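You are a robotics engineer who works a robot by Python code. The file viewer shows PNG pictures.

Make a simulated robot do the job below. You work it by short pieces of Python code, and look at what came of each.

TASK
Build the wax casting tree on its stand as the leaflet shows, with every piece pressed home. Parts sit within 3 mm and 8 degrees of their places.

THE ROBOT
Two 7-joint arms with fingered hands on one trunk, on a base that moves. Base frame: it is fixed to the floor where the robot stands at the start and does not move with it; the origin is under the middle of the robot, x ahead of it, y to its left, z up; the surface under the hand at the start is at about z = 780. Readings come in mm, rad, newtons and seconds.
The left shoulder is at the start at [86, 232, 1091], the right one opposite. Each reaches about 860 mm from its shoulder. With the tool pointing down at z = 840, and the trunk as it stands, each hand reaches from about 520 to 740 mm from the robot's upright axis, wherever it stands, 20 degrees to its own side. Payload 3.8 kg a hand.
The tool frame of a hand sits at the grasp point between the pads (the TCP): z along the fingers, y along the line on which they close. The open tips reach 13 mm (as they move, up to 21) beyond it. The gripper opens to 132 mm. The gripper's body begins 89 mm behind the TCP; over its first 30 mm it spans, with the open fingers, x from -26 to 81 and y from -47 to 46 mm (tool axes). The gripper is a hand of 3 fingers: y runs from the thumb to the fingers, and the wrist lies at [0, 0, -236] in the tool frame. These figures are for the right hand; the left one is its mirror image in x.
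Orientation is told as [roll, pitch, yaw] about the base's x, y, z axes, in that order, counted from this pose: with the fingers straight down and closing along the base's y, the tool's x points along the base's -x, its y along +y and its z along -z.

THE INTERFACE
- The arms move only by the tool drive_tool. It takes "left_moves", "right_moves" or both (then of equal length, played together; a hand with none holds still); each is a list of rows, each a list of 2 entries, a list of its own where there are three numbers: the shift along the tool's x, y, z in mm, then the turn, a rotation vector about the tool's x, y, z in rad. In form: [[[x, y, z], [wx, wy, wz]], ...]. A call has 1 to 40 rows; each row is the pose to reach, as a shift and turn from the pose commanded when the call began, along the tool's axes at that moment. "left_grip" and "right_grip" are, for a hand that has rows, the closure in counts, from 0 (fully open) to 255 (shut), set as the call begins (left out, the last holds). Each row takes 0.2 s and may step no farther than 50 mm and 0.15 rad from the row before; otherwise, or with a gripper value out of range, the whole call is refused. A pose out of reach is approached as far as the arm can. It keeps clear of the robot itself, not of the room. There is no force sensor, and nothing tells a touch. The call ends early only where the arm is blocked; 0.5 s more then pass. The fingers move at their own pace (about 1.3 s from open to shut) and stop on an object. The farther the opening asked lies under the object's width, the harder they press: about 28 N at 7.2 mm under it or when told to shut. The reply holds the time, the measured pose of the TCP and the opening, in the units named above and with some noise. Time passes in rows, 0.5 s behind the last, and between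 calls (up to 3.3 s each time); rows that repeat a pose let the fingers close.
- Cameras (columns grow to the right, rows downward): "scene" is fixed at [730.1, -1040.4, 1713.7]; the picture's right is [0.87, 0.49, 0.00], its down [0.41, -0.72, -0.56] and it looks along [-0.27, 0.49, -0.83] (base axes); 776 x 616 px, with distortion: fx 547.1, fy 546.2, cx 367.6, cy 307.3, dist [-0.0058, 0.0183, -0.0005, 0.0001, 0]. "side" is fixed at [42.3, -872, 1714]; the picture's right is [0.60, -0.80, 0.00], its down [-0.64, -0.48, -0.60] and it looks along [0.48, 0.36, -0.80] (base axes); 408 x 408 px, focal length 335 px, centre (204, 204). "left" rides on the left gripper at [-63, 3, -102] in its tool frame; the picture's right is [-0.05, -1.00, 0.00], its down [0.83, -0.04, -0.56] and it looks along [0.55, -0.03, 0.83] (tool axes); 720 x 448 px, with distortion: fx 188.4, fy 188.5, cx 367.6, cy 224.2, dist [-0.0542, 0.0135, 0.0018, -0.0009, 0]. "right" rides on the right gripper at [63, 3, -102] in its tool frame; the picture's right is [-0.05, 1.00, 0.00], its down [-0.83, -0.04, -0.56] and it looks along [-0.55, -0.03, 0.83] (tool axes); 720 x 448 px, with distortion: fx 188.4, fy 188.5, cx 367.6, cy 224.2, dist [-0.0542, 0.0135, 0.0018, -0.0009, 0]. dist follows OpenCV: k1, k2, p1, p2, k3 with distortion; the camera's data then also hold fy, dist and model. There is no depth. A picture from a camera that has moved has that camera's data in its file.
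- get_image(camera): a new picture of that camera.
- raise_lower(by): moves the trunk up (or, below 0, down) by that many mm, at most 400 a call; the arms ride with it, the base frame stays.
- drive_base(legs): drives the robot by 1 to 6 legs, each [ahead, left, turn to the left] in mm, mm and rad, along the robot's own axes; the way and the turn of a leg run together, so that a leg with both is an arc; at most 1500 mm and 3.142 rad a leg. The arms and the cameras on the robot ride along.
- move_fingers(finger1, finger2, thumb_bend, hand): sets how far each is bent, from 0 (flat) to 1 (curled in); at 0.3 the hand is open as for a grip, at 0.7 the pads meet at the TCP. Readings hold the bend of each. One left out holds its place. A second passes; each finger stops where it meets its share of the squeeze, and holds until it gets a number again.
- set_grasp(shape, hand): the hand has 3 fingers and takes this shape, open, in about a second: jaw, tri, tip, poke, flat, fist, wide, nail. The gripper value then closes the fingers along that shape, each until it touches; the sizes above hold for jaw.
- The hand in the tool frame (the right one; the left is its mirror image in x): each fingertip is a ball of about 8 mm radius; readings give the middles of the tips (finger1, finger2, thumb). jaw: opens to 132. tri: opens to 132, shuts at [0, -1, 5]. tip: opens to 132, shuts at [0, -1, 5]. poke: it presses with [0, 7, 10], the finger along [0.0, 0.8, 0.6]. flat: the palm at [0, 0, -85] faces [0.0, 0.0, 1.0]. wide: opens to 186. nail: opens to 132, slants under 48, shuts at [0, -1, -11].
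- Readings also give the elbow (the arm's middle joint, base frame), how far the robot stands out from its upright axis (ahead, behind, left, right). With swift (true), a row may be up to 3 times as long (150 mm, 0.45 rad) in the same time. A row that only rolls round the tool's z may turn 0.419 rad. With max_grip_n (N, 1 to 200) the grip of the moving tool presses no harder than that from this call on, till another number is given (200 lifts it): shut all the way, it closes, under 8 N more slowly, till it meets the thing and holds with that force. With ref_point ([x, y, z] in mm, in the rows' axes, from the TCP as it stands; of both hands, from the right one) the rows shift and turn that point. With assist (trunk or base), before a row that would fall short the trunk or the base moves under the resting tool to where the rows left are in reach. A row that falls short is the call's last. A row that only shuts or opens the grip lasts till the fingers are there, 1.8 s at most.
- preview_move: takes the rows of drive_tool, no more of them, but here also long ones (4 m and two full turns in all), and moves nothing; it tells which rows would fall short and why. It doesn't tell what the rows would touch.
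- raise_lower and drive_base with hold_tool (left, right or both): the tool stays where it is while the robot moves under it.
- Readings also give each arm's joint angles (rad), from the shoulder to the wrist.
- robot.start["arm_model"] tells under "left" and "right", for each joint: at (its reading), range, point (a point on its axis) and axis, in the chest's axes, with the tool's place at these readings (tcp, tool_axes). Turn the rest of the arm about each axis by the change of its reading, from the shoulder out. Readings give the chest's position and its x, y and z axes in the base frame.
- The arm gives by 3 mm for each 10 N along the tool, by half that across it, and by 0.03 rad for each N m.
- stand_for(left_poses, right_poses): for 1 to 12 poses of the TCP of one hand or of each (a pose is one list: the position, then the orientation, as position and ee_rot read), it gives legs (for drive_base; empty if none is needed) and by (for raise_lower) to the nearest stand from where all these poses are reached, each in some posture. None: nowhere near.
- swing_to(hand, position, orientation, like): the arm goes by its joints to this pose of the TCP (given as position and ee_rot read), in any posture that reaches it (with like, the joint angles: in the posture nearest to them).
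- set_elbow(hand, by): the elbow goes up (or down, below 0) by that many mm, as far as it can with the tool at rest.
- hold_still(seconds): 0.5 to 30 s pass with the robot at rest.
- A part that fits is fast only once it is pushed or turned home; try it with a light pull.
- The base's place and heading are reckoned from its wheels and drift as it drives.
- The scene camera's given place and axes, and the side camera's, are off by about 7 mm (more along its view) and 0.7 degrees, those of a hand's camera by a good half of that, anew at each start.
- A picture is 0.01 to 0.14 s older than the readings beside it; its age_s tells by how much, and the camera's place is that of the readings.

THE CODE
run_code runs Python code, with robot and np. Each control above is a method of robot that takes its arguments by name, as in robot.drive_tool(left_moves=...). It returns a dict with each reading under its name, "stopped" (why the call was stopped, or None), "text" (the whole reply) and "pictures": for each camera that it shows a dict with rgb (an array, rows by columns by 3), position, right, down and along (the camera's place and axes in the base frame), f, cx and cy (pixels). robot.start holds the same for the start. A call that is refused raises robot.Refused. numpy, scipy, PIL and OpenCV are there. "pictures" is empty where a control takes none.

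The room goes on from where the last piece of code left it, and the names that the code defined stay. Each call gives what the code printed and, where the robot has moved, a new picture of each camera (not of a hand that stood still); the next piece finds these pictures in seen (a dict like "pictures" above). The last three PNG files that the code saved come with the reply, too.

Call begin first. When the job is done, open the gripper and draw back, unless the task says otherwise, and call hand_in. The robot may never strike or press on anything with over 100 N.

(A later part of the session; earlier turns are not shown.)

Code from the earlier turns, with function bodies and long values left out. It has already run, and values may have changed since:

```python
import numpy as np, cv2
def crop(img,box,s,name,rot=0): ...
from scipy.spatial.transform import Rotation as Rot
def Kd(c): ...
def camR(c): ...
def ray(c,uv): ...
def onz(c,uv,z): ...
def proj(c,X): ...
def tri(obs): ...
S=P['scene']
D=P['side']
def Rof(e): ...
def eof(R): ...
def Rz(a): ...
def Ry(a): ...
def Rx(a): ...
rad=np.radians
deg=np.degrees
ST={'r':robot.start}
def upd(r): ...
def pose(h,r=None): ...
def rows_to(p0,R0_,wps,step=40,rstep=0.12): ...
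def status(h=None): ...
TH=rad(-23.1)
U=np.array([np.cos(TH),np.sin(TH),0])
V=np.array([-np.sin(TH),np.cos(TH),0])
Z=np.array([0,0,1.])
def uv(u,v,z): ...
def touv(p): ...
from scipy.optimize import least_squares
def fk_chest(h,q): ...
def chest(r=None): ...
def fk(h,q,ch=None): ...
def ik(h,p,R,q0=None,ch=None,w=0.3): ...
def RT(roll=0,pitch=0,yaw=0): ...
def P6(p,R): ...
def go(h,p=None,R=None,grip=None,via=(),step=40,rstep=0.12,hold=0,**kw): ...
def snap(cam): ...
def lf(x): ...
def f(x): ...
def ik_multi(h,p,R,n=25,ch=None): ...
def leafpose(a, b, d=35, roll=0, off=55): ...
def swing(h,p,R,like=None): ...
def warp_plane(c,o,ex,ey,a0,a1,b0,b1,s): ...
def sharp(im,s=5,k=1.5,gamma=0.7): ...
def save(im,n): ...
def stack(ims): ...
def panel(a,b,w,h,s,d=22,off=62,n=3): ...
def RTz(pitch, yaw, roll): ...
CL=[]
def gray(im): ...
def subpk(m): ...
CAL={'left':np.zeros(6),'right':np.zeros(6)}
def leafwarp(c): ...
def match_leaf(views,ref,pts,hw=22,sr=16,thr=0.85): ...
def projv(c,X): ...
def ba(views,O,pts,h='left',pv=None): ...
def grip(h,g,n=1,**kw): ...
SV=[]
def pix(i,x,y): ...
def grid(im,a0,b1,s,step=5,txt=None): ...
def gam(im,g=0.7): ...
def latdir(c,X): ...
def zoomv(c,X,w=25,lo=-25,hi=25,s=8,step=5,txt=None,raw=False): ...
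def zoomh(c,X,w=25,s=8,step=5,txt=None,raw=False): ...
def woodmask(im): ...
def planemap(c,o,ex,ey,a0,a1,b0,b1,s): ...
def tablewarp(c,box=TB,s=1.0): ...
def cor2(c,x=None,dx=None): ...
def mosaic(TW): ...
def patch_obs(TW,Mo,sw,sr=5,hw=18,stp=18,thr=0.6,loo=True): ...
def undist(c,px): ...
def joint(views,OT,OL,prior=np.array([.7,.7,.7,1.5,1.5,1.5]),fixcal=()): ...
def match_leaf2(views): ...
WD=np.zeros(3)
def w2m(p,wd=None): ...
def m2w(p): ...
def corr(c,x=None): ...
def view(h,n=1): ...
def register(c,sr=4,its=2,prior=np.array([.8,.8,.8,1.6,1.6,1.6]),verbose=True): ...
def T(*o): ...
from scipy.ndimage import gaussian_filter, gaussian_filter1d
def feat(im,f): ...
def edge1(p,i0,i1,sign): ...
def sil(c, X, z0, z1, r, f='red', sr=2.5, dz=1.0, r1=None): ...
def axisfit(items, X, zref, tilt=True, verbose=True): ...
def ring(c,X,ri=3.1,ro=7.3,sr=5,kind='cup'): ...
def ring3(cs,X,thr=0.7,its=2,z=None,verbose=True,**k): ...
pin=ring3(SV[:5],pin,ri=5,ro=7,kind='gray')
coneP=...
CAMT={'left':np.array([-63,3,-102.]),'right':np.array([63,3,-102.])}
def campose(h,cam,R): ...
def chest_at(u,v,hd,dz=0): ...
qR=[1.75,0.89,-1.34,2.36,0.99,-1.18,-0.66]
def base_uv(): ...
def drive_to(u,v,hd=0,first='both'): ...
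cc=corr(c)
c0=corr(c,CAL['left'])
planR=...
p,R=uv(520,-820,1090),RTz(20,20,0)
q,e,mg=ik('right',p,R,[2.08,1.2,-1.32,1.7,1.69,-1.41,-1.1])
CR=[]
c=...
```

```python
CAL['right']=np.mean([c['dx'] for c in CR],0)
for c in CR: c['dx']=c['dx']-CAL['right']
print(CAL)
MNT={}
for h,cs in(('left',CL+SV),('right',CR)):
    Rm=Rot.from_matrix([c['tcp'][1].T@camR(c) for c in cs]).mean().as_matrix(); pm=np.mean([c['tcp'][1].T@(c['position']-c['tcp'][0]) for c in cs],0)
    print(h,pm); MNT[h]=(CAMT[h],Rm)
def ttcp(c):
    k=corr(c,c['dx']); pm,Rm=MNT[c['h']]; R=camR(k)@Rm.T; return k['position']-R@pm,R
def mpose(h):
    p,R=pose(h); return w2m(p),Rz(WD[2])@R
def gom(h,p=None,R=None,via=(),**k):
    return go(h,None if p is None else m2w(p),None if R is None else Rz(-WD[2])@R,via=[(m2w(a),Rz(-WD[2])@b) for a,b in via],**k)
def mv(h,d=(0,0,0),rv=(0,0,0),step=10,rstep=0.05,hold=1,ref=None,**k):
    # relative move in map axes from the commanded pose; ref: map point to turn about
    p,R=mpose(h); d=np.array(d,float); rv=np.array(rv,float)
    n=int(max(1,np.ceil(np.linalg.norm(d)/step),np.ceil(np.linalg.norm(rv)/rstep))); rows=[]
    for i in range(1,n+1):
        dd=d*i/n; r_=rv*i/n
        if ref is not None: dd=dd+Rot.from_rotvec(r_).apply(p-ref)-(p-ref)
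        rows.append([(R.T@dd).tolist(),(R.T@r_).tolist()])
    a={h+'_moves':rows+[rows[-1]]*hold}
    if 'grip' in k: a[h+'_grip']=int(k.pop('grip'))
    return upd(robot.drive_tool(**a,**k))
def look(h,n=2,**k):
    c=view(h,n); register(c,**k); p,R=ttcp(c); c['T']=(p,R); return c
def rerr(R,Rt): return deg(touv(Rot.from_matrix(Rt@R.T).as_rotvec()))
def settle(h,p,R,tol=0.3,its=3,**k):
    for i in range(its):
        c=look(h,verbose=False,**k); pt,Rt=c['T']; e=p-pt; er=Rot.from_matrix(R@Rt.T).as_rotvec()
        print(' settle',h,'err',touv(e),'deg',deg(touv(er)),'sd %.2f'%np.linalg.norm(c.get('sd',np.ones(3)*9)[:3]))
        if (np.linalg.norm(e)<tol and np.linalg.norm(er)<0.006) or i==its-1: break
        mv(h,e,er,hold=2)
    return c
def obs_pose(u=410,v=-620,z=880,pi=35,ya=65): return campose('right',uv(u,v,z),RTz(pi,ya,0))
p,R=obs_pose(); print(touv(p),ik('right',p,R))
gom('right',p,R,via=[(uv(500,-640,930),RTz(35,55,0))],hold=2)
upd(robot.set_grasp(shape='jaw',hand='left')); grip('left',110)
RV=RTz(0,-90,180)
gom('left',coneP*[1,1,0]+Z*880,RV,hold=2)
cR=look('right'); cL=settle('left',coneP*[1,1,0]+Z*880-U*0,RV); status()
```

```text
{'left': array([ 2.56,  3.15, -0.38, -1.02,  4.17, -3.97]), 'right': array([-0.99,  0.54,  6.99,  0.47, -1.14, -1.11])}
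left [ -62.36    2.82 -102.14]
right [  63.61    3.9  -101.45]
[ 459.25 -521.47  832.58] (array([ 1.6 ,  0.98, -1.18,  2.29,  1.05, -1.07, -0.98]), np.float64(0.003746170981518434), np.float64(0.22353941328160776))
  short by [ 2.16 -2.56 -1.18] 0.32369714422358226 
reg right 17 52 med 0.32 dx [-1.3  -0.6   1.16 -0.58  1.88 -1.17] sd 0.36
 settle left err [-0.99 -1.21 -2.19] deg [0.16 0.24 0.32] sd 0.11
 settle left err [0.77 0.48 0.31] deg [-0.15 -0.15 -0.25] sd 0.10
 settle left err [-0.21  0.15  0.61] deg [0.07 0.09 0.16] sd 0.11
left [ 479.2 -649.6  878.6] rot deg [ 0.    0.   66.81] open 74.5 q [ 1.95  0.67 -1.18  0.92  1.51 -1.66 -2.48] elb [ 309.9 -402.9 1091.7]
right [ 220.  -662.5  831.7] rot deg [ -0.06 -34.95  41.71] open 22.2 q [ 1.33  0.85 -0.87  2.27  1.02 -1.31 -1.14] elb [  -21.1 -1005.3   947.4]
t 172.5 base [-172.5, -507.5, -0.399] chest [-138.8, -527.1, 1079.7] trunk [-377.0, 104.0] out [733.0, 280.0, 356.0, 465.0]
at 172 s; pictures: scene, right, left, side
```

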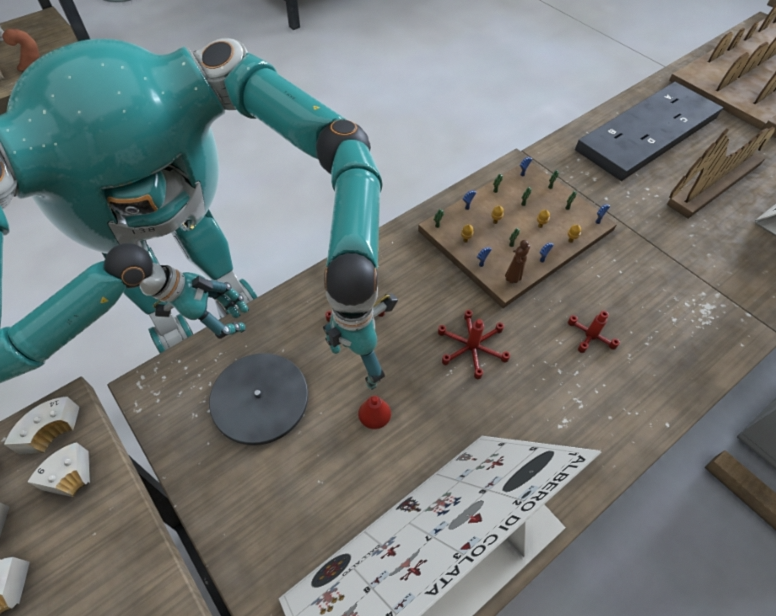

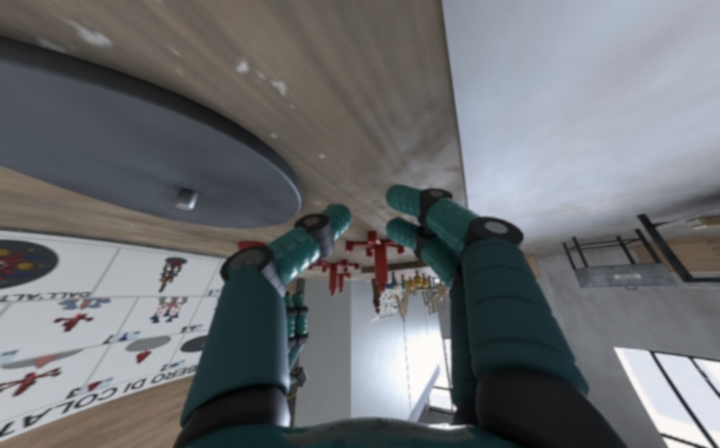

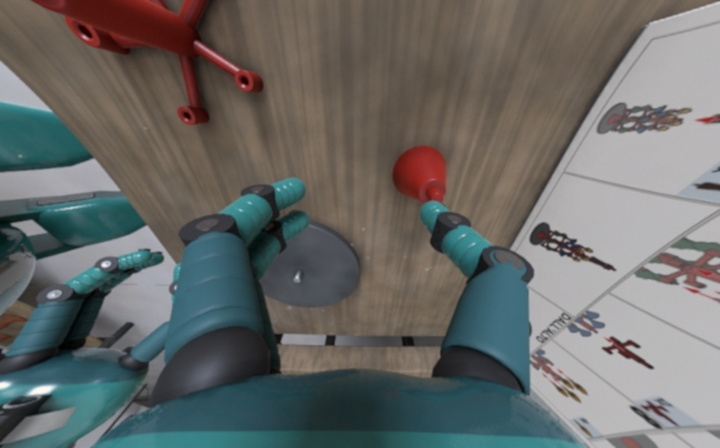

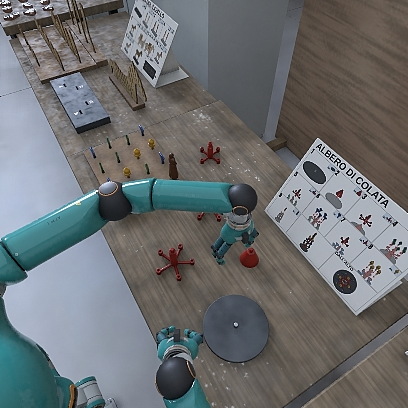

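```python
S2=seen['scene'];D2=seen['side']
print('old',touv(tri([(S,(356,373)),(D,(232.5,258))])[0]),'new',touv(tri([(S2,(375,399)),(D2,(250,249.5))])[0]))
a=cv2.resize(cR['rgb'][200:310,180:400],None,fx=3,fy=3);b=cv2.resize(seen['right']['rgb'][200:310,180:400],None,fx=3,fy=3)
dif=np.clip(np.abs(S2['rgb'].astype(int)-S['rgb'])*3,0,255).astype(np.uint8)[140:470,100:760]
d2=np.clip(np.abs(D2['rgb'].astype(int)-D['rgb'])*3,0,255).astype(np.uint8)[78:408]
save(np.vstack([np.hstack([a,b]),np.hstack([dif,d2,np.zeros((330,252,3),np.uint8)])]),'a.png')
print(touv(onz(corr(cL),(420,172),790)))
```

```text
old [ 698.53 -408.53  802.84] new [ 761.22 -412.17  803.26]
[ 755.48 -409.56  790.  ]
at 172 s; pictures: a.png
```

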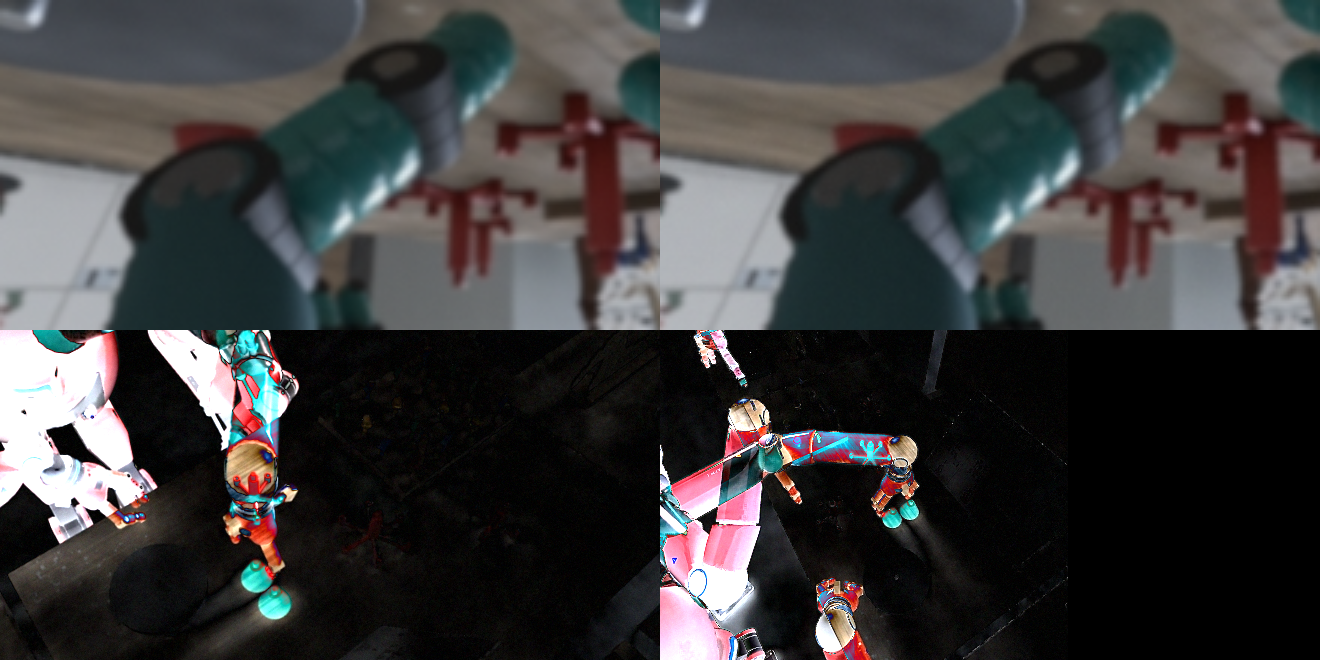

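```python
mv('right',Z*70,step=30); mv('left',Z*30,step=30)
drive_to(110,-540)
cg=uv(758,-411,810)
gom('left',uv(758,-470,900),RTz(10,-90,180),hold=2); c1=look('left',prior=np.array([2,2,2,4,4,4.]))
gom('left',uv(730,-440,900),RTz(10,-30,180),hold=2); c2=look('left',prior=np.array([2,2,2,4,4,4.]))
gom('left',uv(690,-330,900),RTz(10,-60,180),hold=2); c3=look('left',prior=np.array([2,2,2,4,4,4.]))
save(np.hstack([zoomh(c,uv(758,-411,781),45,5) for c in (c1,c2,c3)]),'a.png')
```

```text
base [ 112.03 -550.16    0.47]
reg left 208 27 med 0.31 dx [-0.02 -1.01 -0.18  1.64 -0.35  1.71] sd 0.10
reg left 230 47 med 0.27 dx [-0.3   0.91  0.75 -0.1   2.01  0.2 ] sd 0.12
reg left 249 34 med 0.31 dx [ 0.53 -0.4   0.26  0.25  1.53  0.13] sd 0.09
at 181 s; pictures: scene, right, left, side, a.png
```

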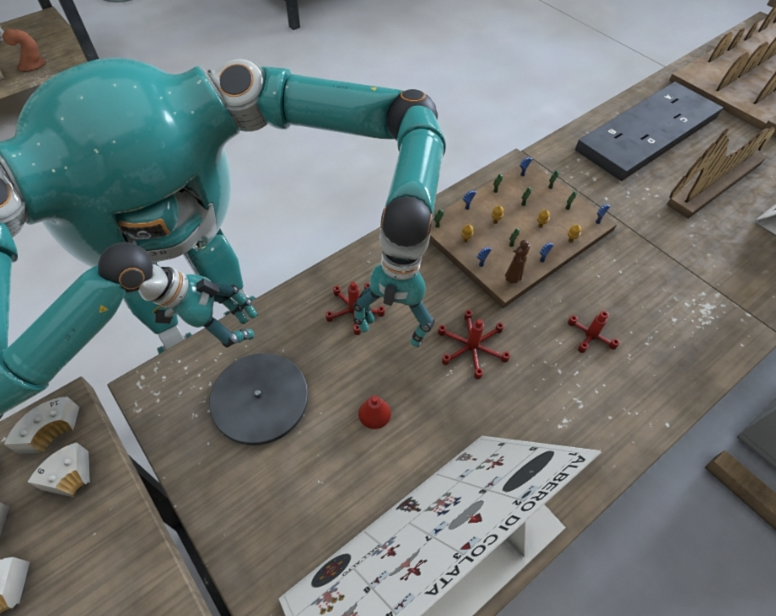

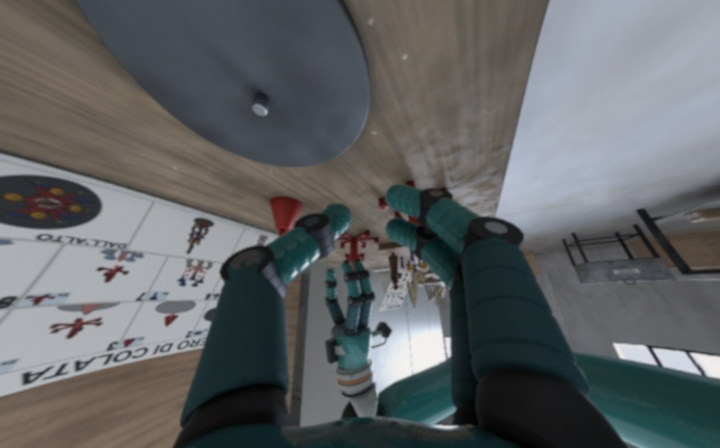

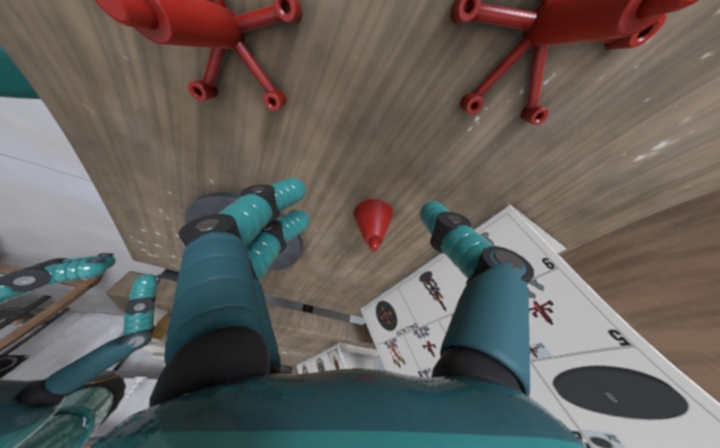

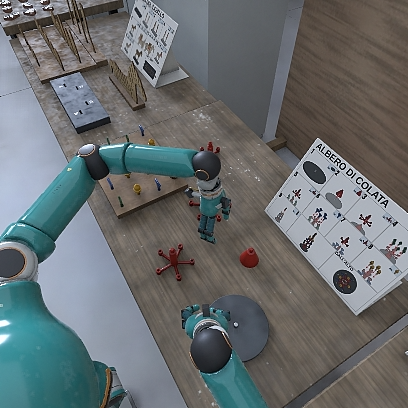

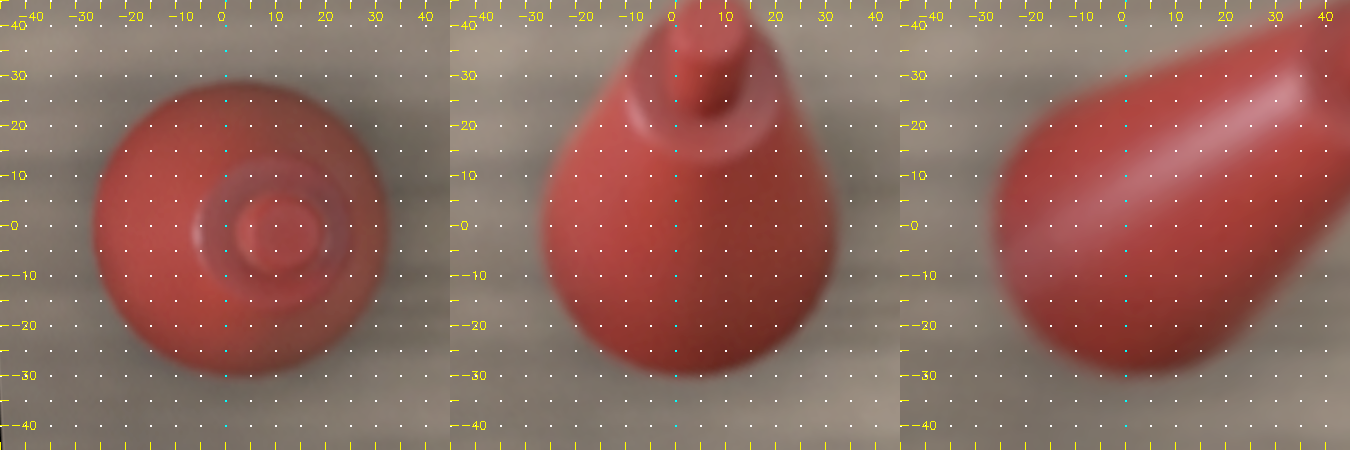

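```python
coneP=uv(757.3,-413.9,781)
gom('left',coneP+U*1.4+Z*100,RV,hold=2)
c=settle('left',coneP+U*1.4+Z*100,RV,its=2)
a=zoomh(c,coneP,40,5)
sc=ring(c,coneP,ri=29.5,ro=33,sr=6,kind='red'); print(touv(sc[0]) if sc[0] is not None else None,sc[1])
if sc[0] is not None and np.linalg.norm(sc[0]-coneP)<5:
    mv('left',-Z*59,step=15); c=settle('left',coneP+U*1.4+Z*41,RV,its=3)
save(np.hstack([a,zoomh(c,coneP,40,5)]),'a.png')
```

```text
settle left err [-0.44  0.31 -0.14] deg [-0.15 -0.23  0.13] sd 0.09
 settle left err [ 0.34 -0.41 -0.13] deg [-0.14 -0.22  0.02] sd 0.09
[ 757.22 -413.56  781.  ] 0.81419665
 settle left err [-0.56 -0.93  0.16] deg [-0.15 -0.23  0.04] sd 0.08
 settle left err [-0.08 -0.05  0.26] deg [0.14 0.19 0.01] sd 0.08
at 185 s; pictures: scene, left, side, a.png
```

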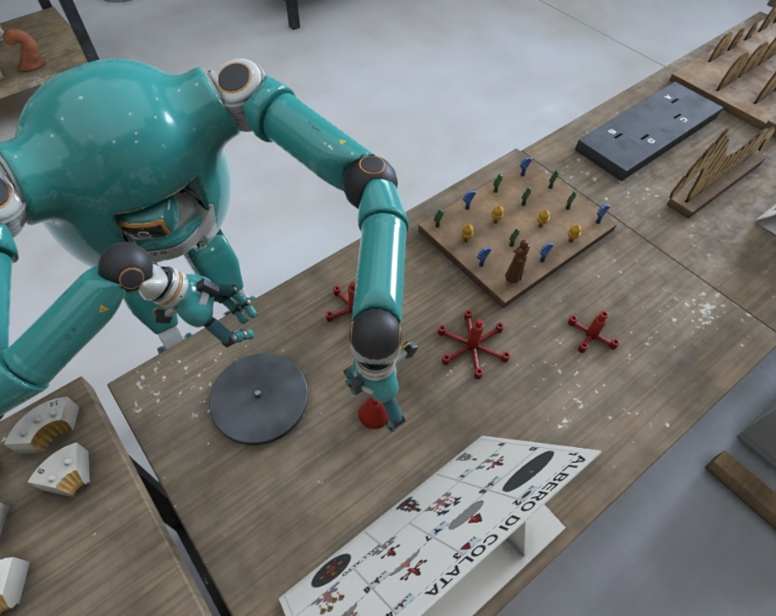

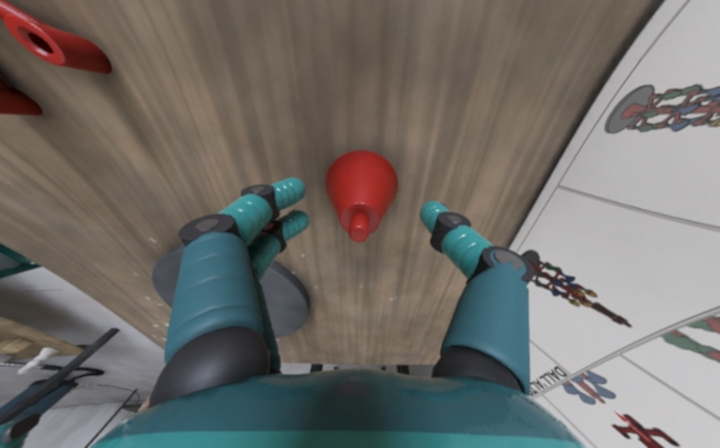

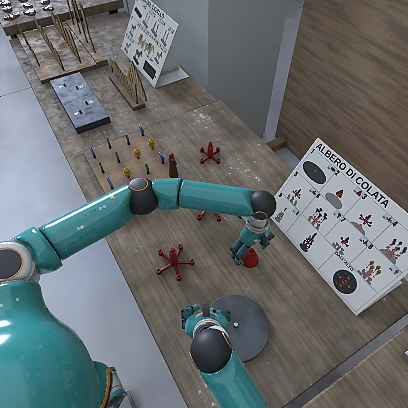

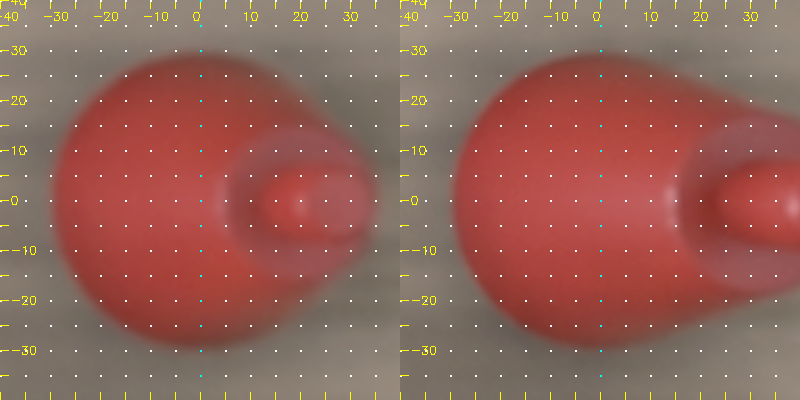

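```python
r=grip('left',255,max_grip_n=15); r=upd(robot.hold_still(seconds=0.5)); print(r['left_opening'],r['left_fingertips'],r['left_bend'])
c1=look('left'); print(touv(c1['T'][0]))
mv('left',Z*20,step=5); r=ST['r'];print(r['left_opening'],r['left_fingertips'])
c2=look('left'); print(touv(c2['T'][0]))
save(np.hstack([cv2.resize(k['rgb'][130:270,290:430],None,fx=4,fy=4,interpolation=cv2.INTER_CUBIC) for k in (c1,c2)]),'a.png')
```

```text
26.8 [[-11.7, 21.2, 5.1], [12.5, 20.8, 4.8], [0.2, -20.6, 3.5]] [0.62, 0.62, 0.62]
reg left 178 13 med 0.31 dx [-0.47  0.2   0.12  1.3   0.52  2.45] sd 0.08
[ 758.74 -413.87  821.85]
26.7 [[-11.7, 21.2, 5.1], [12.5, 20.8, 4.8], [0.0, -21.0, 3.6]]
reg left 195 15 med 0.28 dx [-0.67  0.51 -0.06  0.49  0.22  0.39] sd 0.08
[ 759.53 -414.36  841.81]
at 189 s; pictures: scene, left, side, a.png
```

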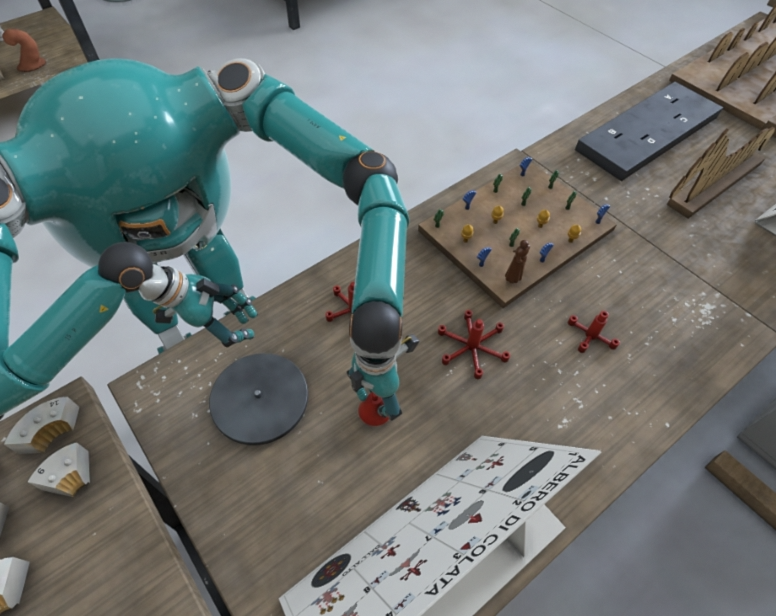

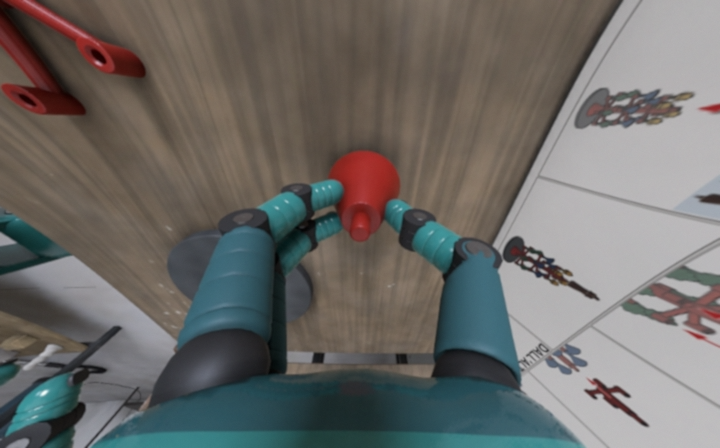

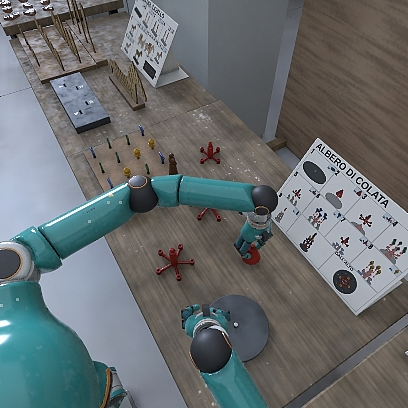

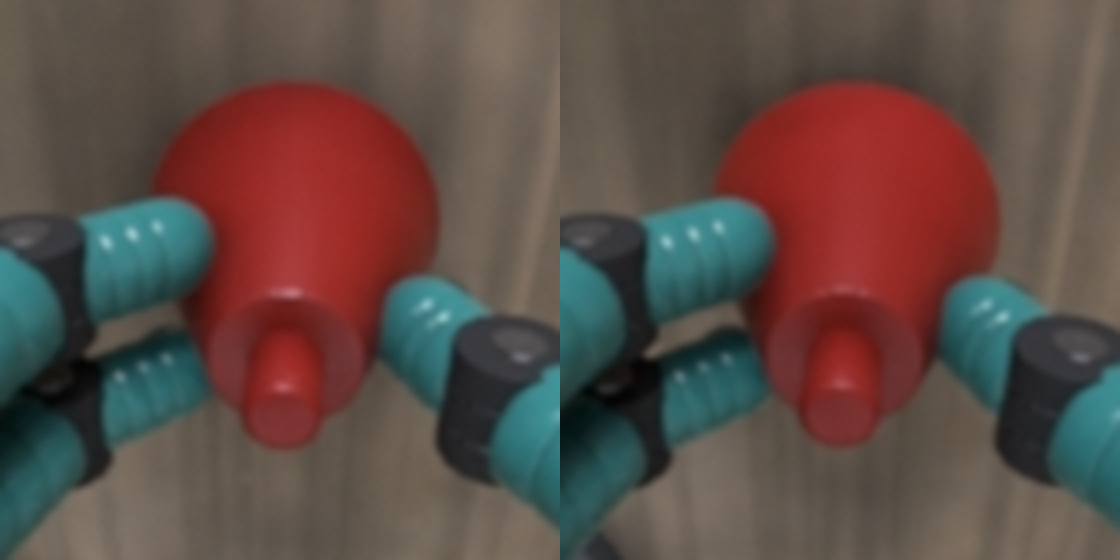

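```python
mv('left',Z*35,step=10)
drive_to(40,-540)
p,R=obs_pose(z=870); gom('right',p,R,hold=2)
tp=pin*[1,1,0]+Z*858
gom('left',tp+Z*12,RV,step=25,hold=2); 
cL=settle('left',tp,RV,its=3); cR=look('right')
X=pin*[1,1,0]+Z*820
save(np.hstack([zoomv(cR,X,40,-35,50,7),zoomv(cL,X,40,-45,40,7)]),'a.png')
```

```text
base [  38.07 -537.35    0.07]
 settle left err [ -0.5   -0.81 -11.4 ] deg [0.07 0.22 0.03] sd 0.11
 settle left err [ 0.37  0.45 -1.35] deg [-0.19 -0.2   0.06] sd 0.11
 settle left err [-0.13  0.16 -0.11] deg [0.14 0.17 0.08] sd 0.11
reg right 11 6 med 0.23 dx [-2.75  0.21  0.81  0.38 -0.22 -1.2 ] sd 0.43
at 197 s; pictures: scene, right, left, side, a.png
```

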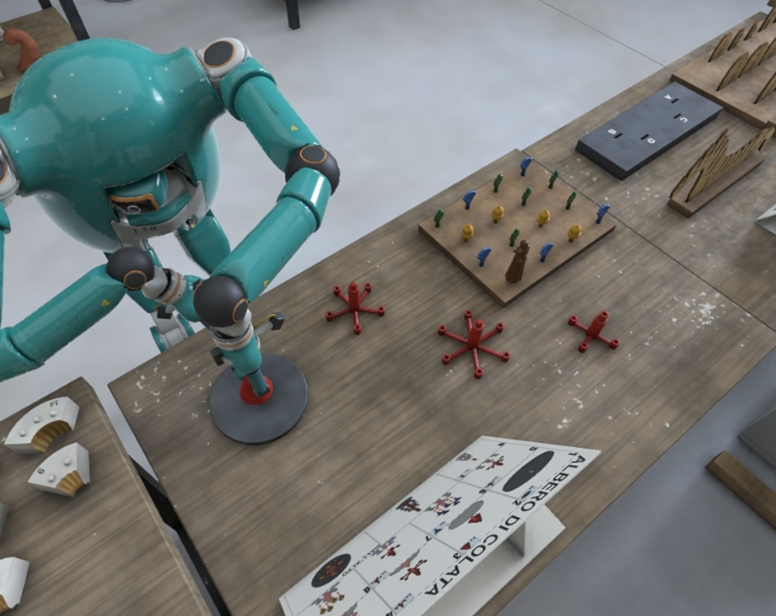

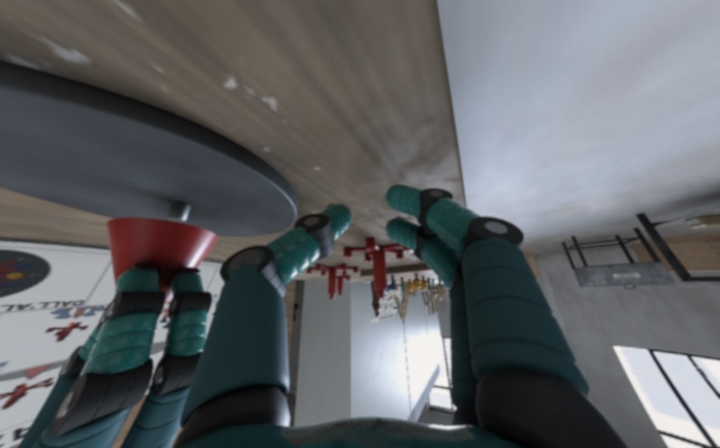

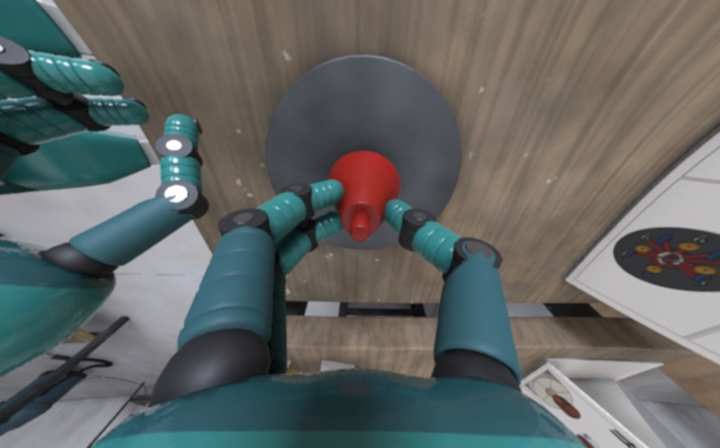

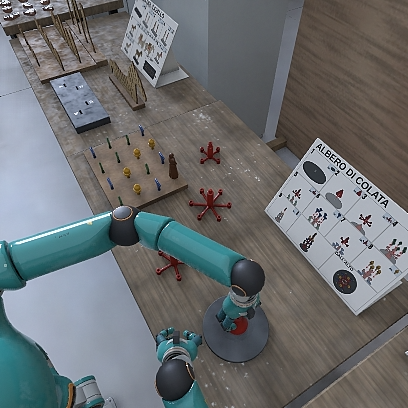

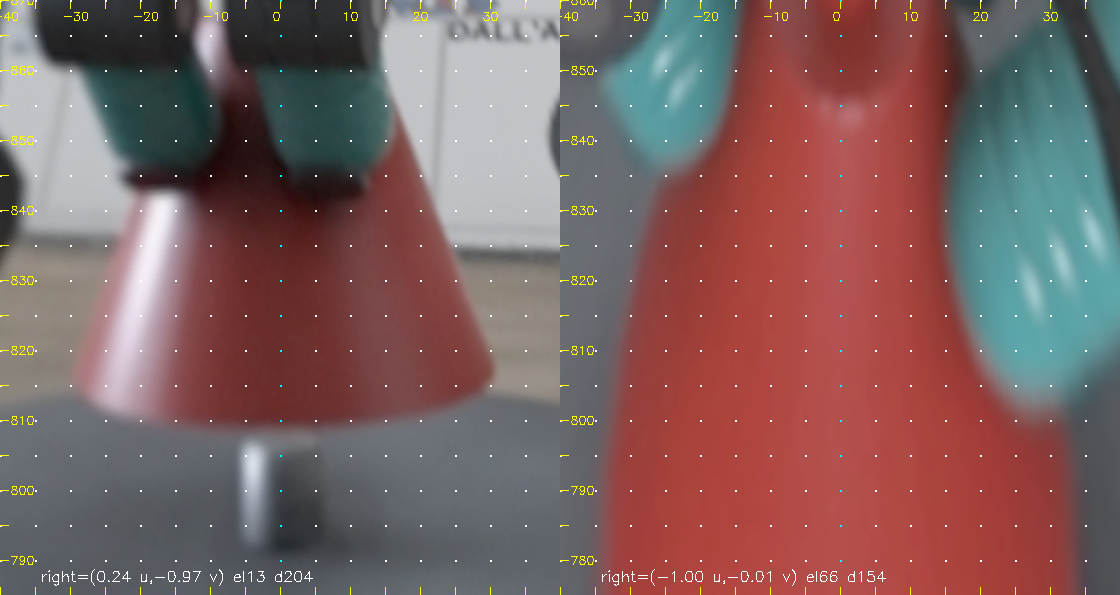

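```python
def circfit(c,X,r,f='red',sr=3,ang=(0,360),thr=0.35,verbose=True):
    c=corr(c); F=gaussian_filter(feat(c['rgb'],f),0.5); A=np.radians(np.arange(ang[0],ang[1],3.)); ts=np.arange(-sr-2,sr+2,0.1); out=[]
    for a in A:
        d=U*np.cos(a)+V*np.sin(a); px=projv(c,X+np.outer(r+ts,d)).astype(np.float32)
        pr=gaussian_filter1d(cv2.remap(F,px[None,:,0],px[None,:,1],cv2.INTER_CUBIC)[0],2); k,g=edge1(pr,20,len(ts)-20,-1)
        if np.isfinite(k): out.append((a,r+ts[0]+k*0.1,g))
    o=np.array(out); o=o[o[:,2]>thr*np.percentile(o[:,2],80)]
    s_=least_squares(lambda x:x[0]*np.cos(o[:,0])+x[1]*np.sin(o[:,0])+x[2]-o[:,1],[0,0,r],loss='cauchy',f_scale=0.15)
    Y=X+U*s_.x[0]+V*s_.x[1]
    if verbose: print('circ',touv(Y),'r %.2f n %d res %.2f'%(s_.x[2],len(o),np.median(np.abs(s_.fun))))
    return Y,s_.x[2]
print('pin',touv(pin))
circfit(cL,pin*[1,1,0]+Z*816.5,29.5,ang=(-15,150))
circfit(cL,pin*[1,1,0]+Z*793,89,f=(-1,0,1),sr=4)
o,e=sil(cR,X,819,840,29,r1=21); print(o[::4]); print(np.median(o[:,1]),np.polyfit(o[:,0]-817,o[:,1],1))
im=zoomv(cR,X,12,-28,-12,10,raw=True); pr=gray(im)[40:140].mean(0); print(np.round(pr[::5]))
```

```text
pin [ 607.55 -567.73  806.05]
circ [ 607.69 -568.67  816.5 ] r 29.97 n 55 res 0.05
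circ [ 607.56 -567.65  793.  ] r 88.73 n 97 res 0.10
[[840.     0.21  22.06  18.01]
 [836.     0.28  23.46  16.29]
 [832.     0.41  24.95  13.62]
 [828.     0.41  26.32  14.5 ]
 [824.     0.5   27.69  14.84]
 [820.     0.67  29.18  16.35]]
0.39550831115967 [-0.02  0.66]
[ 59.  59.  59.  59.  58.  58.  58.  58.  57.  56.  55.  58.  71.  95. 122. 143. 150. 143. 124. 100.  77.  60.  48.  41.  36.  34.  33.  34.  35.  36.  37.
  38.  38.  39.  40.  43.  46.  51.  54.  56.  57.  57.  58.  59.  60.  60.  60.  61.]
at 197 s; pictures: none, as the robot has not moved
```

```python
def descend(h,steps,c0=None,maxlag=4,obs=None,step=2):
    c0=c0 or look(h,n=1,verbose=False,its=1); p0=c0['T'][0]; cum=0; cs=[]
    for d in steps:
        mv(h,-Z*d,step=step,hold=1); cum+=d; c=look(h,n=1,verbose=False,its=2); dp=touv(c['T'][0]-p0); lag=cum+dp[2]
        print('cmd %.1f moved'%cum,dp,'z %.1f lag %.1f'%(c['T'][0][2],lag),'rot',rerr(c0['T'][1],c['T'][1]),'open',c['open'],'tips z',c['tips'][:,2]); cs.append(c)
        if obs: c['obs']=view(obs)
        if lag>maxlag: break
    return cs
mv('left',uv(-0.1,0.55,-7),step=3)
cs=descend('left',[3,3,3,3,3,2,2],maxlag=2,obs='right')
def zobs(c,cR): k=c['obs'];k['dx']=cR['dx'];return k
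save(np.hstack([zoomv(zobs(c,cR),X,35,-35,45,5) for c in cs[-4:]]),'a.png')
```

```text
cmd 3.0 moved [ 0.14  0.31 -3.4 ] z 848.5 lag -0.4 rot [-0.01 -0.01 -0.01] open 26.8 tips z [5.1 4.9 3.6]
cmd 6.0 moved [ 0.02  0.19 -6.16] z 845.7 lag -0.2 rot [-0.02  0.01 -0.02] open 26.8 tips z [5.1 4.9 3.6]
cmd 9.0 moved [-0.19  0.14 -9.27] z 842.6 lag -0.3 rot [-0.02  0.03 -0.01] open 26.8 tips z [5.1 4.9 3.6]
cmd 12.0 moved [ -0.23   0.11 -12.26] z 839.6 lag -0.3 rot [-0.02  0.02  0.01] open 26.8 tips z [5.1 4.9 3.6]
cmd 15.0 moved [ -0.96   0.51 -15.05] z 836.9 lag -0.0 rot [-0.05 -0.03 -0.01] open 26.8 tips z [4.6 4.9 3.6]
cmd 17.0 moved [ -0.76   0.38 -17.09] z 834.8 lag -0.1 rot [-0.06 -0.01 -0.  ] open 26.8 tips z [4.6 4.9 3.6]
cmd 19.0 moved [ -0.65  -0.31 -17.69] z 834.2 lag 1.3 rot [-0.05  0.06 -0.  ] open 26.5 tips z [4.5 4.9 4.1]
at 203 s; pictures: scene, left, side, a.png
```

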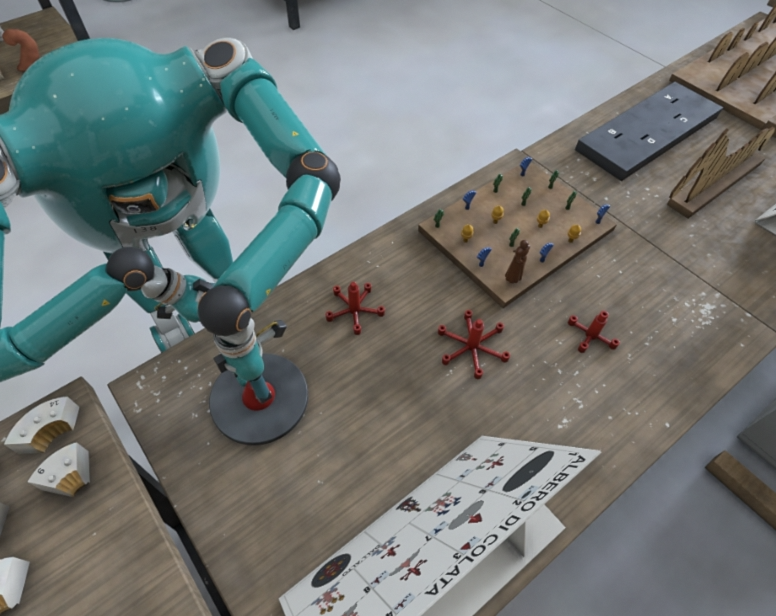

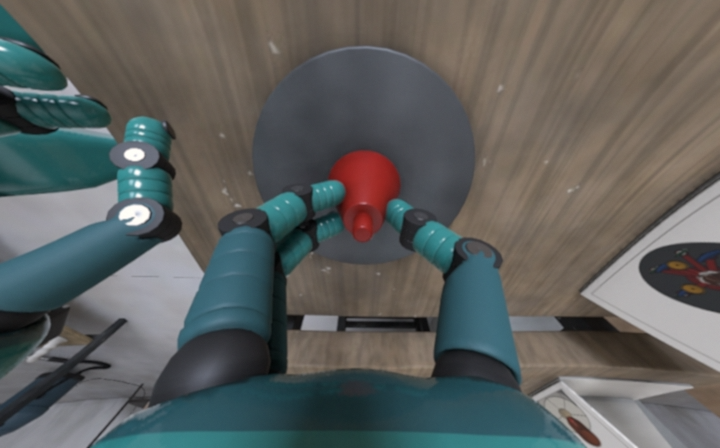

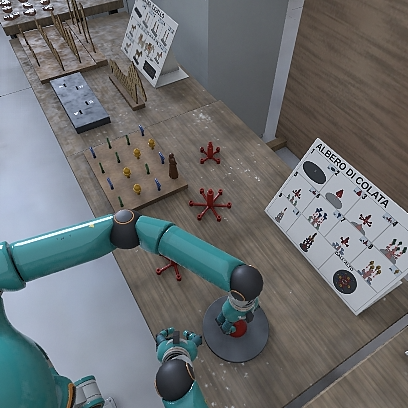

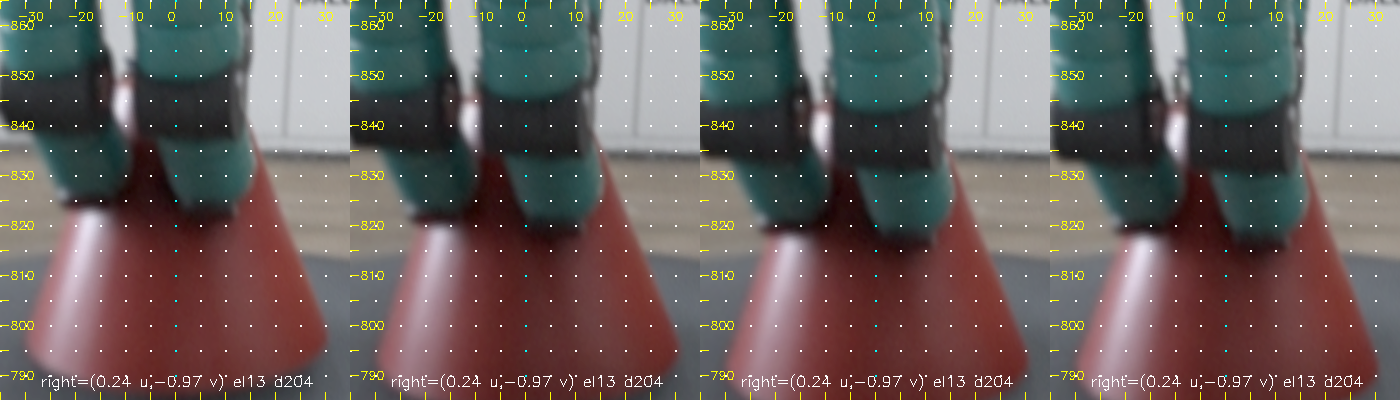

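```python
cs2=descend('left',[1.5,1.5,1.5],c0=cs[-1],maxlag=6,obs='right')
cs3=descend('left',[-3,-2.8,-1,-1],c0=cs2[-1],maxlag=99,obs='right')
Xb=pin*[1,1,0]+Z*790
save(np.vstack([zoomv(zobs(c,cR),Xb,100,-35,20,5,step=10) for c in (cs2[-1],cs3[1],cs3[-1])]),'a.png')
```

```text
cmd 1.5 moved [ 0.15  0.02 -0.01] z 834.2 lag 1.5 rot [-0.02  0.09 -0.04] open 26.3 tips z [4.5 4.9 4.1]
cmd 3.0 moved [ 0.15 -0.   -0.11] z 834.1 lag 2.9 rot [-0.05  0.12 -0.06] open 26.3 tips z [4.5 4.9 4.1]
cmd 4.5 moved [ 0.15  0.03 -0.19] z 834.0 lag 4.3 rot [-0.08  0.15 -0.07] open 26.3 tips z [4.5 4.9 4.1]
cmd -3.0 moved [0.07 0.03 0.12] z 834.1 lag -2.9 rot [ 0.07  0.04 -0.01] open 26.3 tips z [5.2 4.9 4.1]
cmd -5.8 moved [0.29 0.01 0.39] z 834.4 lag -5.4 rot [ 0.12 -0.01  0.02] open 26.4 tips z [5.2 4.9 4.1]
cmd -6.8 moved [0.43 0.08 0.6 ] z 834.6 lag -6.2 rot [ 0.11 -0.    0.04] open 25.8 tips z [5.2 4.9 4.1]
cmd -7.8 moved [0.27 0.28 0.8 ] z 834.8 lag -7.0 rot [0.05 0.07 0.04] open 25.7 tips z [5.2 4.9 4.1]
at 207 s; pictures: scene, side, a.png
```

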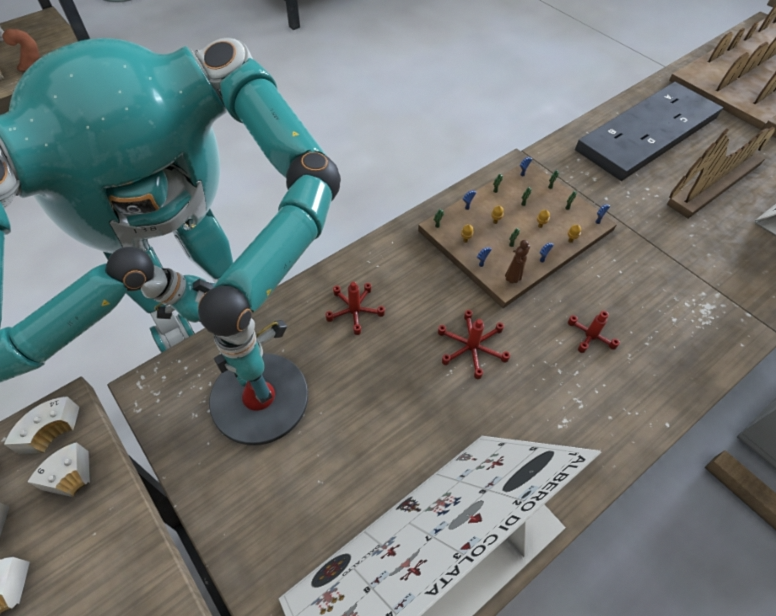

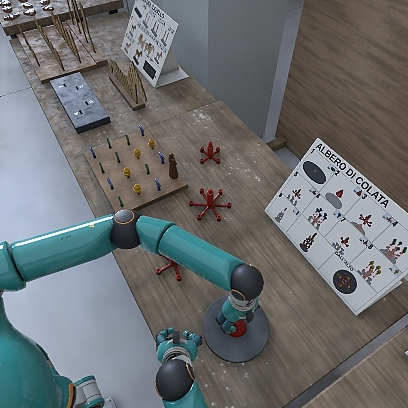

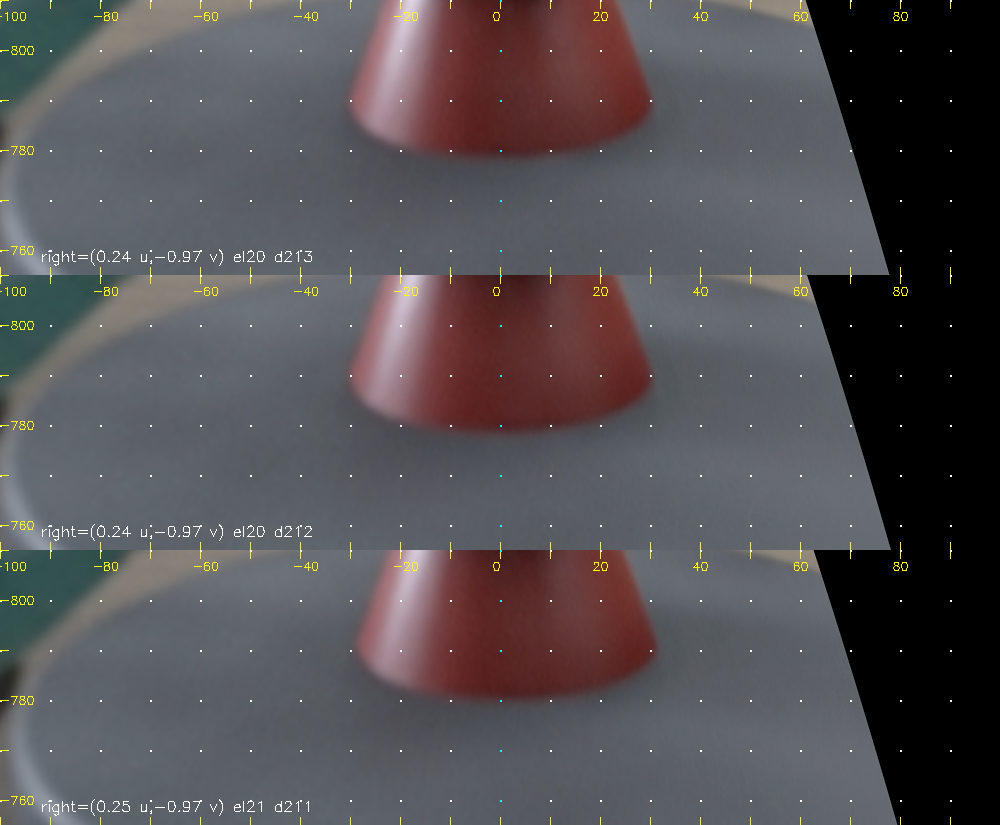

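```python
mv('left',-Z*2); grip('left',130); mv('left',Z*60,step=15)
c=look('left'); ctop=uv(607.55,-567.7,858)
cR=look('right'); o,e=sil(cR,ctop,798,840,28,r1=13); print(np.polyfit(o[:,0]-793,o[:,1],1),np.polyfit(o[:,0]-793,o[:,2],1))
save(np.hstack([zoomv(cR,ctop,35,-75,15,7),zoomv(c,ctop,35,-75,15,7)]),'a.png')
mv('left',Z*80,step=30); mv('right',uv(-30,-20,100),step=30)
drive_to(110,-300)
status()
```

```text
reg left 204 4 med 0.29 dx [-0.39  0.51 -0.65 -0.3   0.1   0.22] sd 0.12
reg right 12 21 med 0.36 dx [-0.7   1.29  0.13 -0.13  0.1  -0.74] sd 0.43
[-0.01  0.29] [-0.36 30.02]
base [ 101.86 -299.99    0.53]
left [ 492.8 -570.5  972.5] rot deg [ 0.06  0.17 67.21] open 65.0 q [ 2.15  0.46 -1.09  1.04  1.57 -1.83 -2.08] elb [ 433.1 -287.4 1134.6]
right [ 338.4 -474.3  923.8] rot deg [  0.23 -35.12  41.94] open 22.2 q [ 1.49  0.94 -0.7   2.42  1.28 -1.45 -1.  ] elb [ 149.9 -826.6 1001.8]
t 215.5 base [-24.0, -315.9, -0.394] chest [15.6, -333.8, 1075.9] trunk [-377.0, 105.0] out [644.0, 280.0, 300.0, 479.0]
at 215 s; pictures: scene, right, left, side, a.png
```

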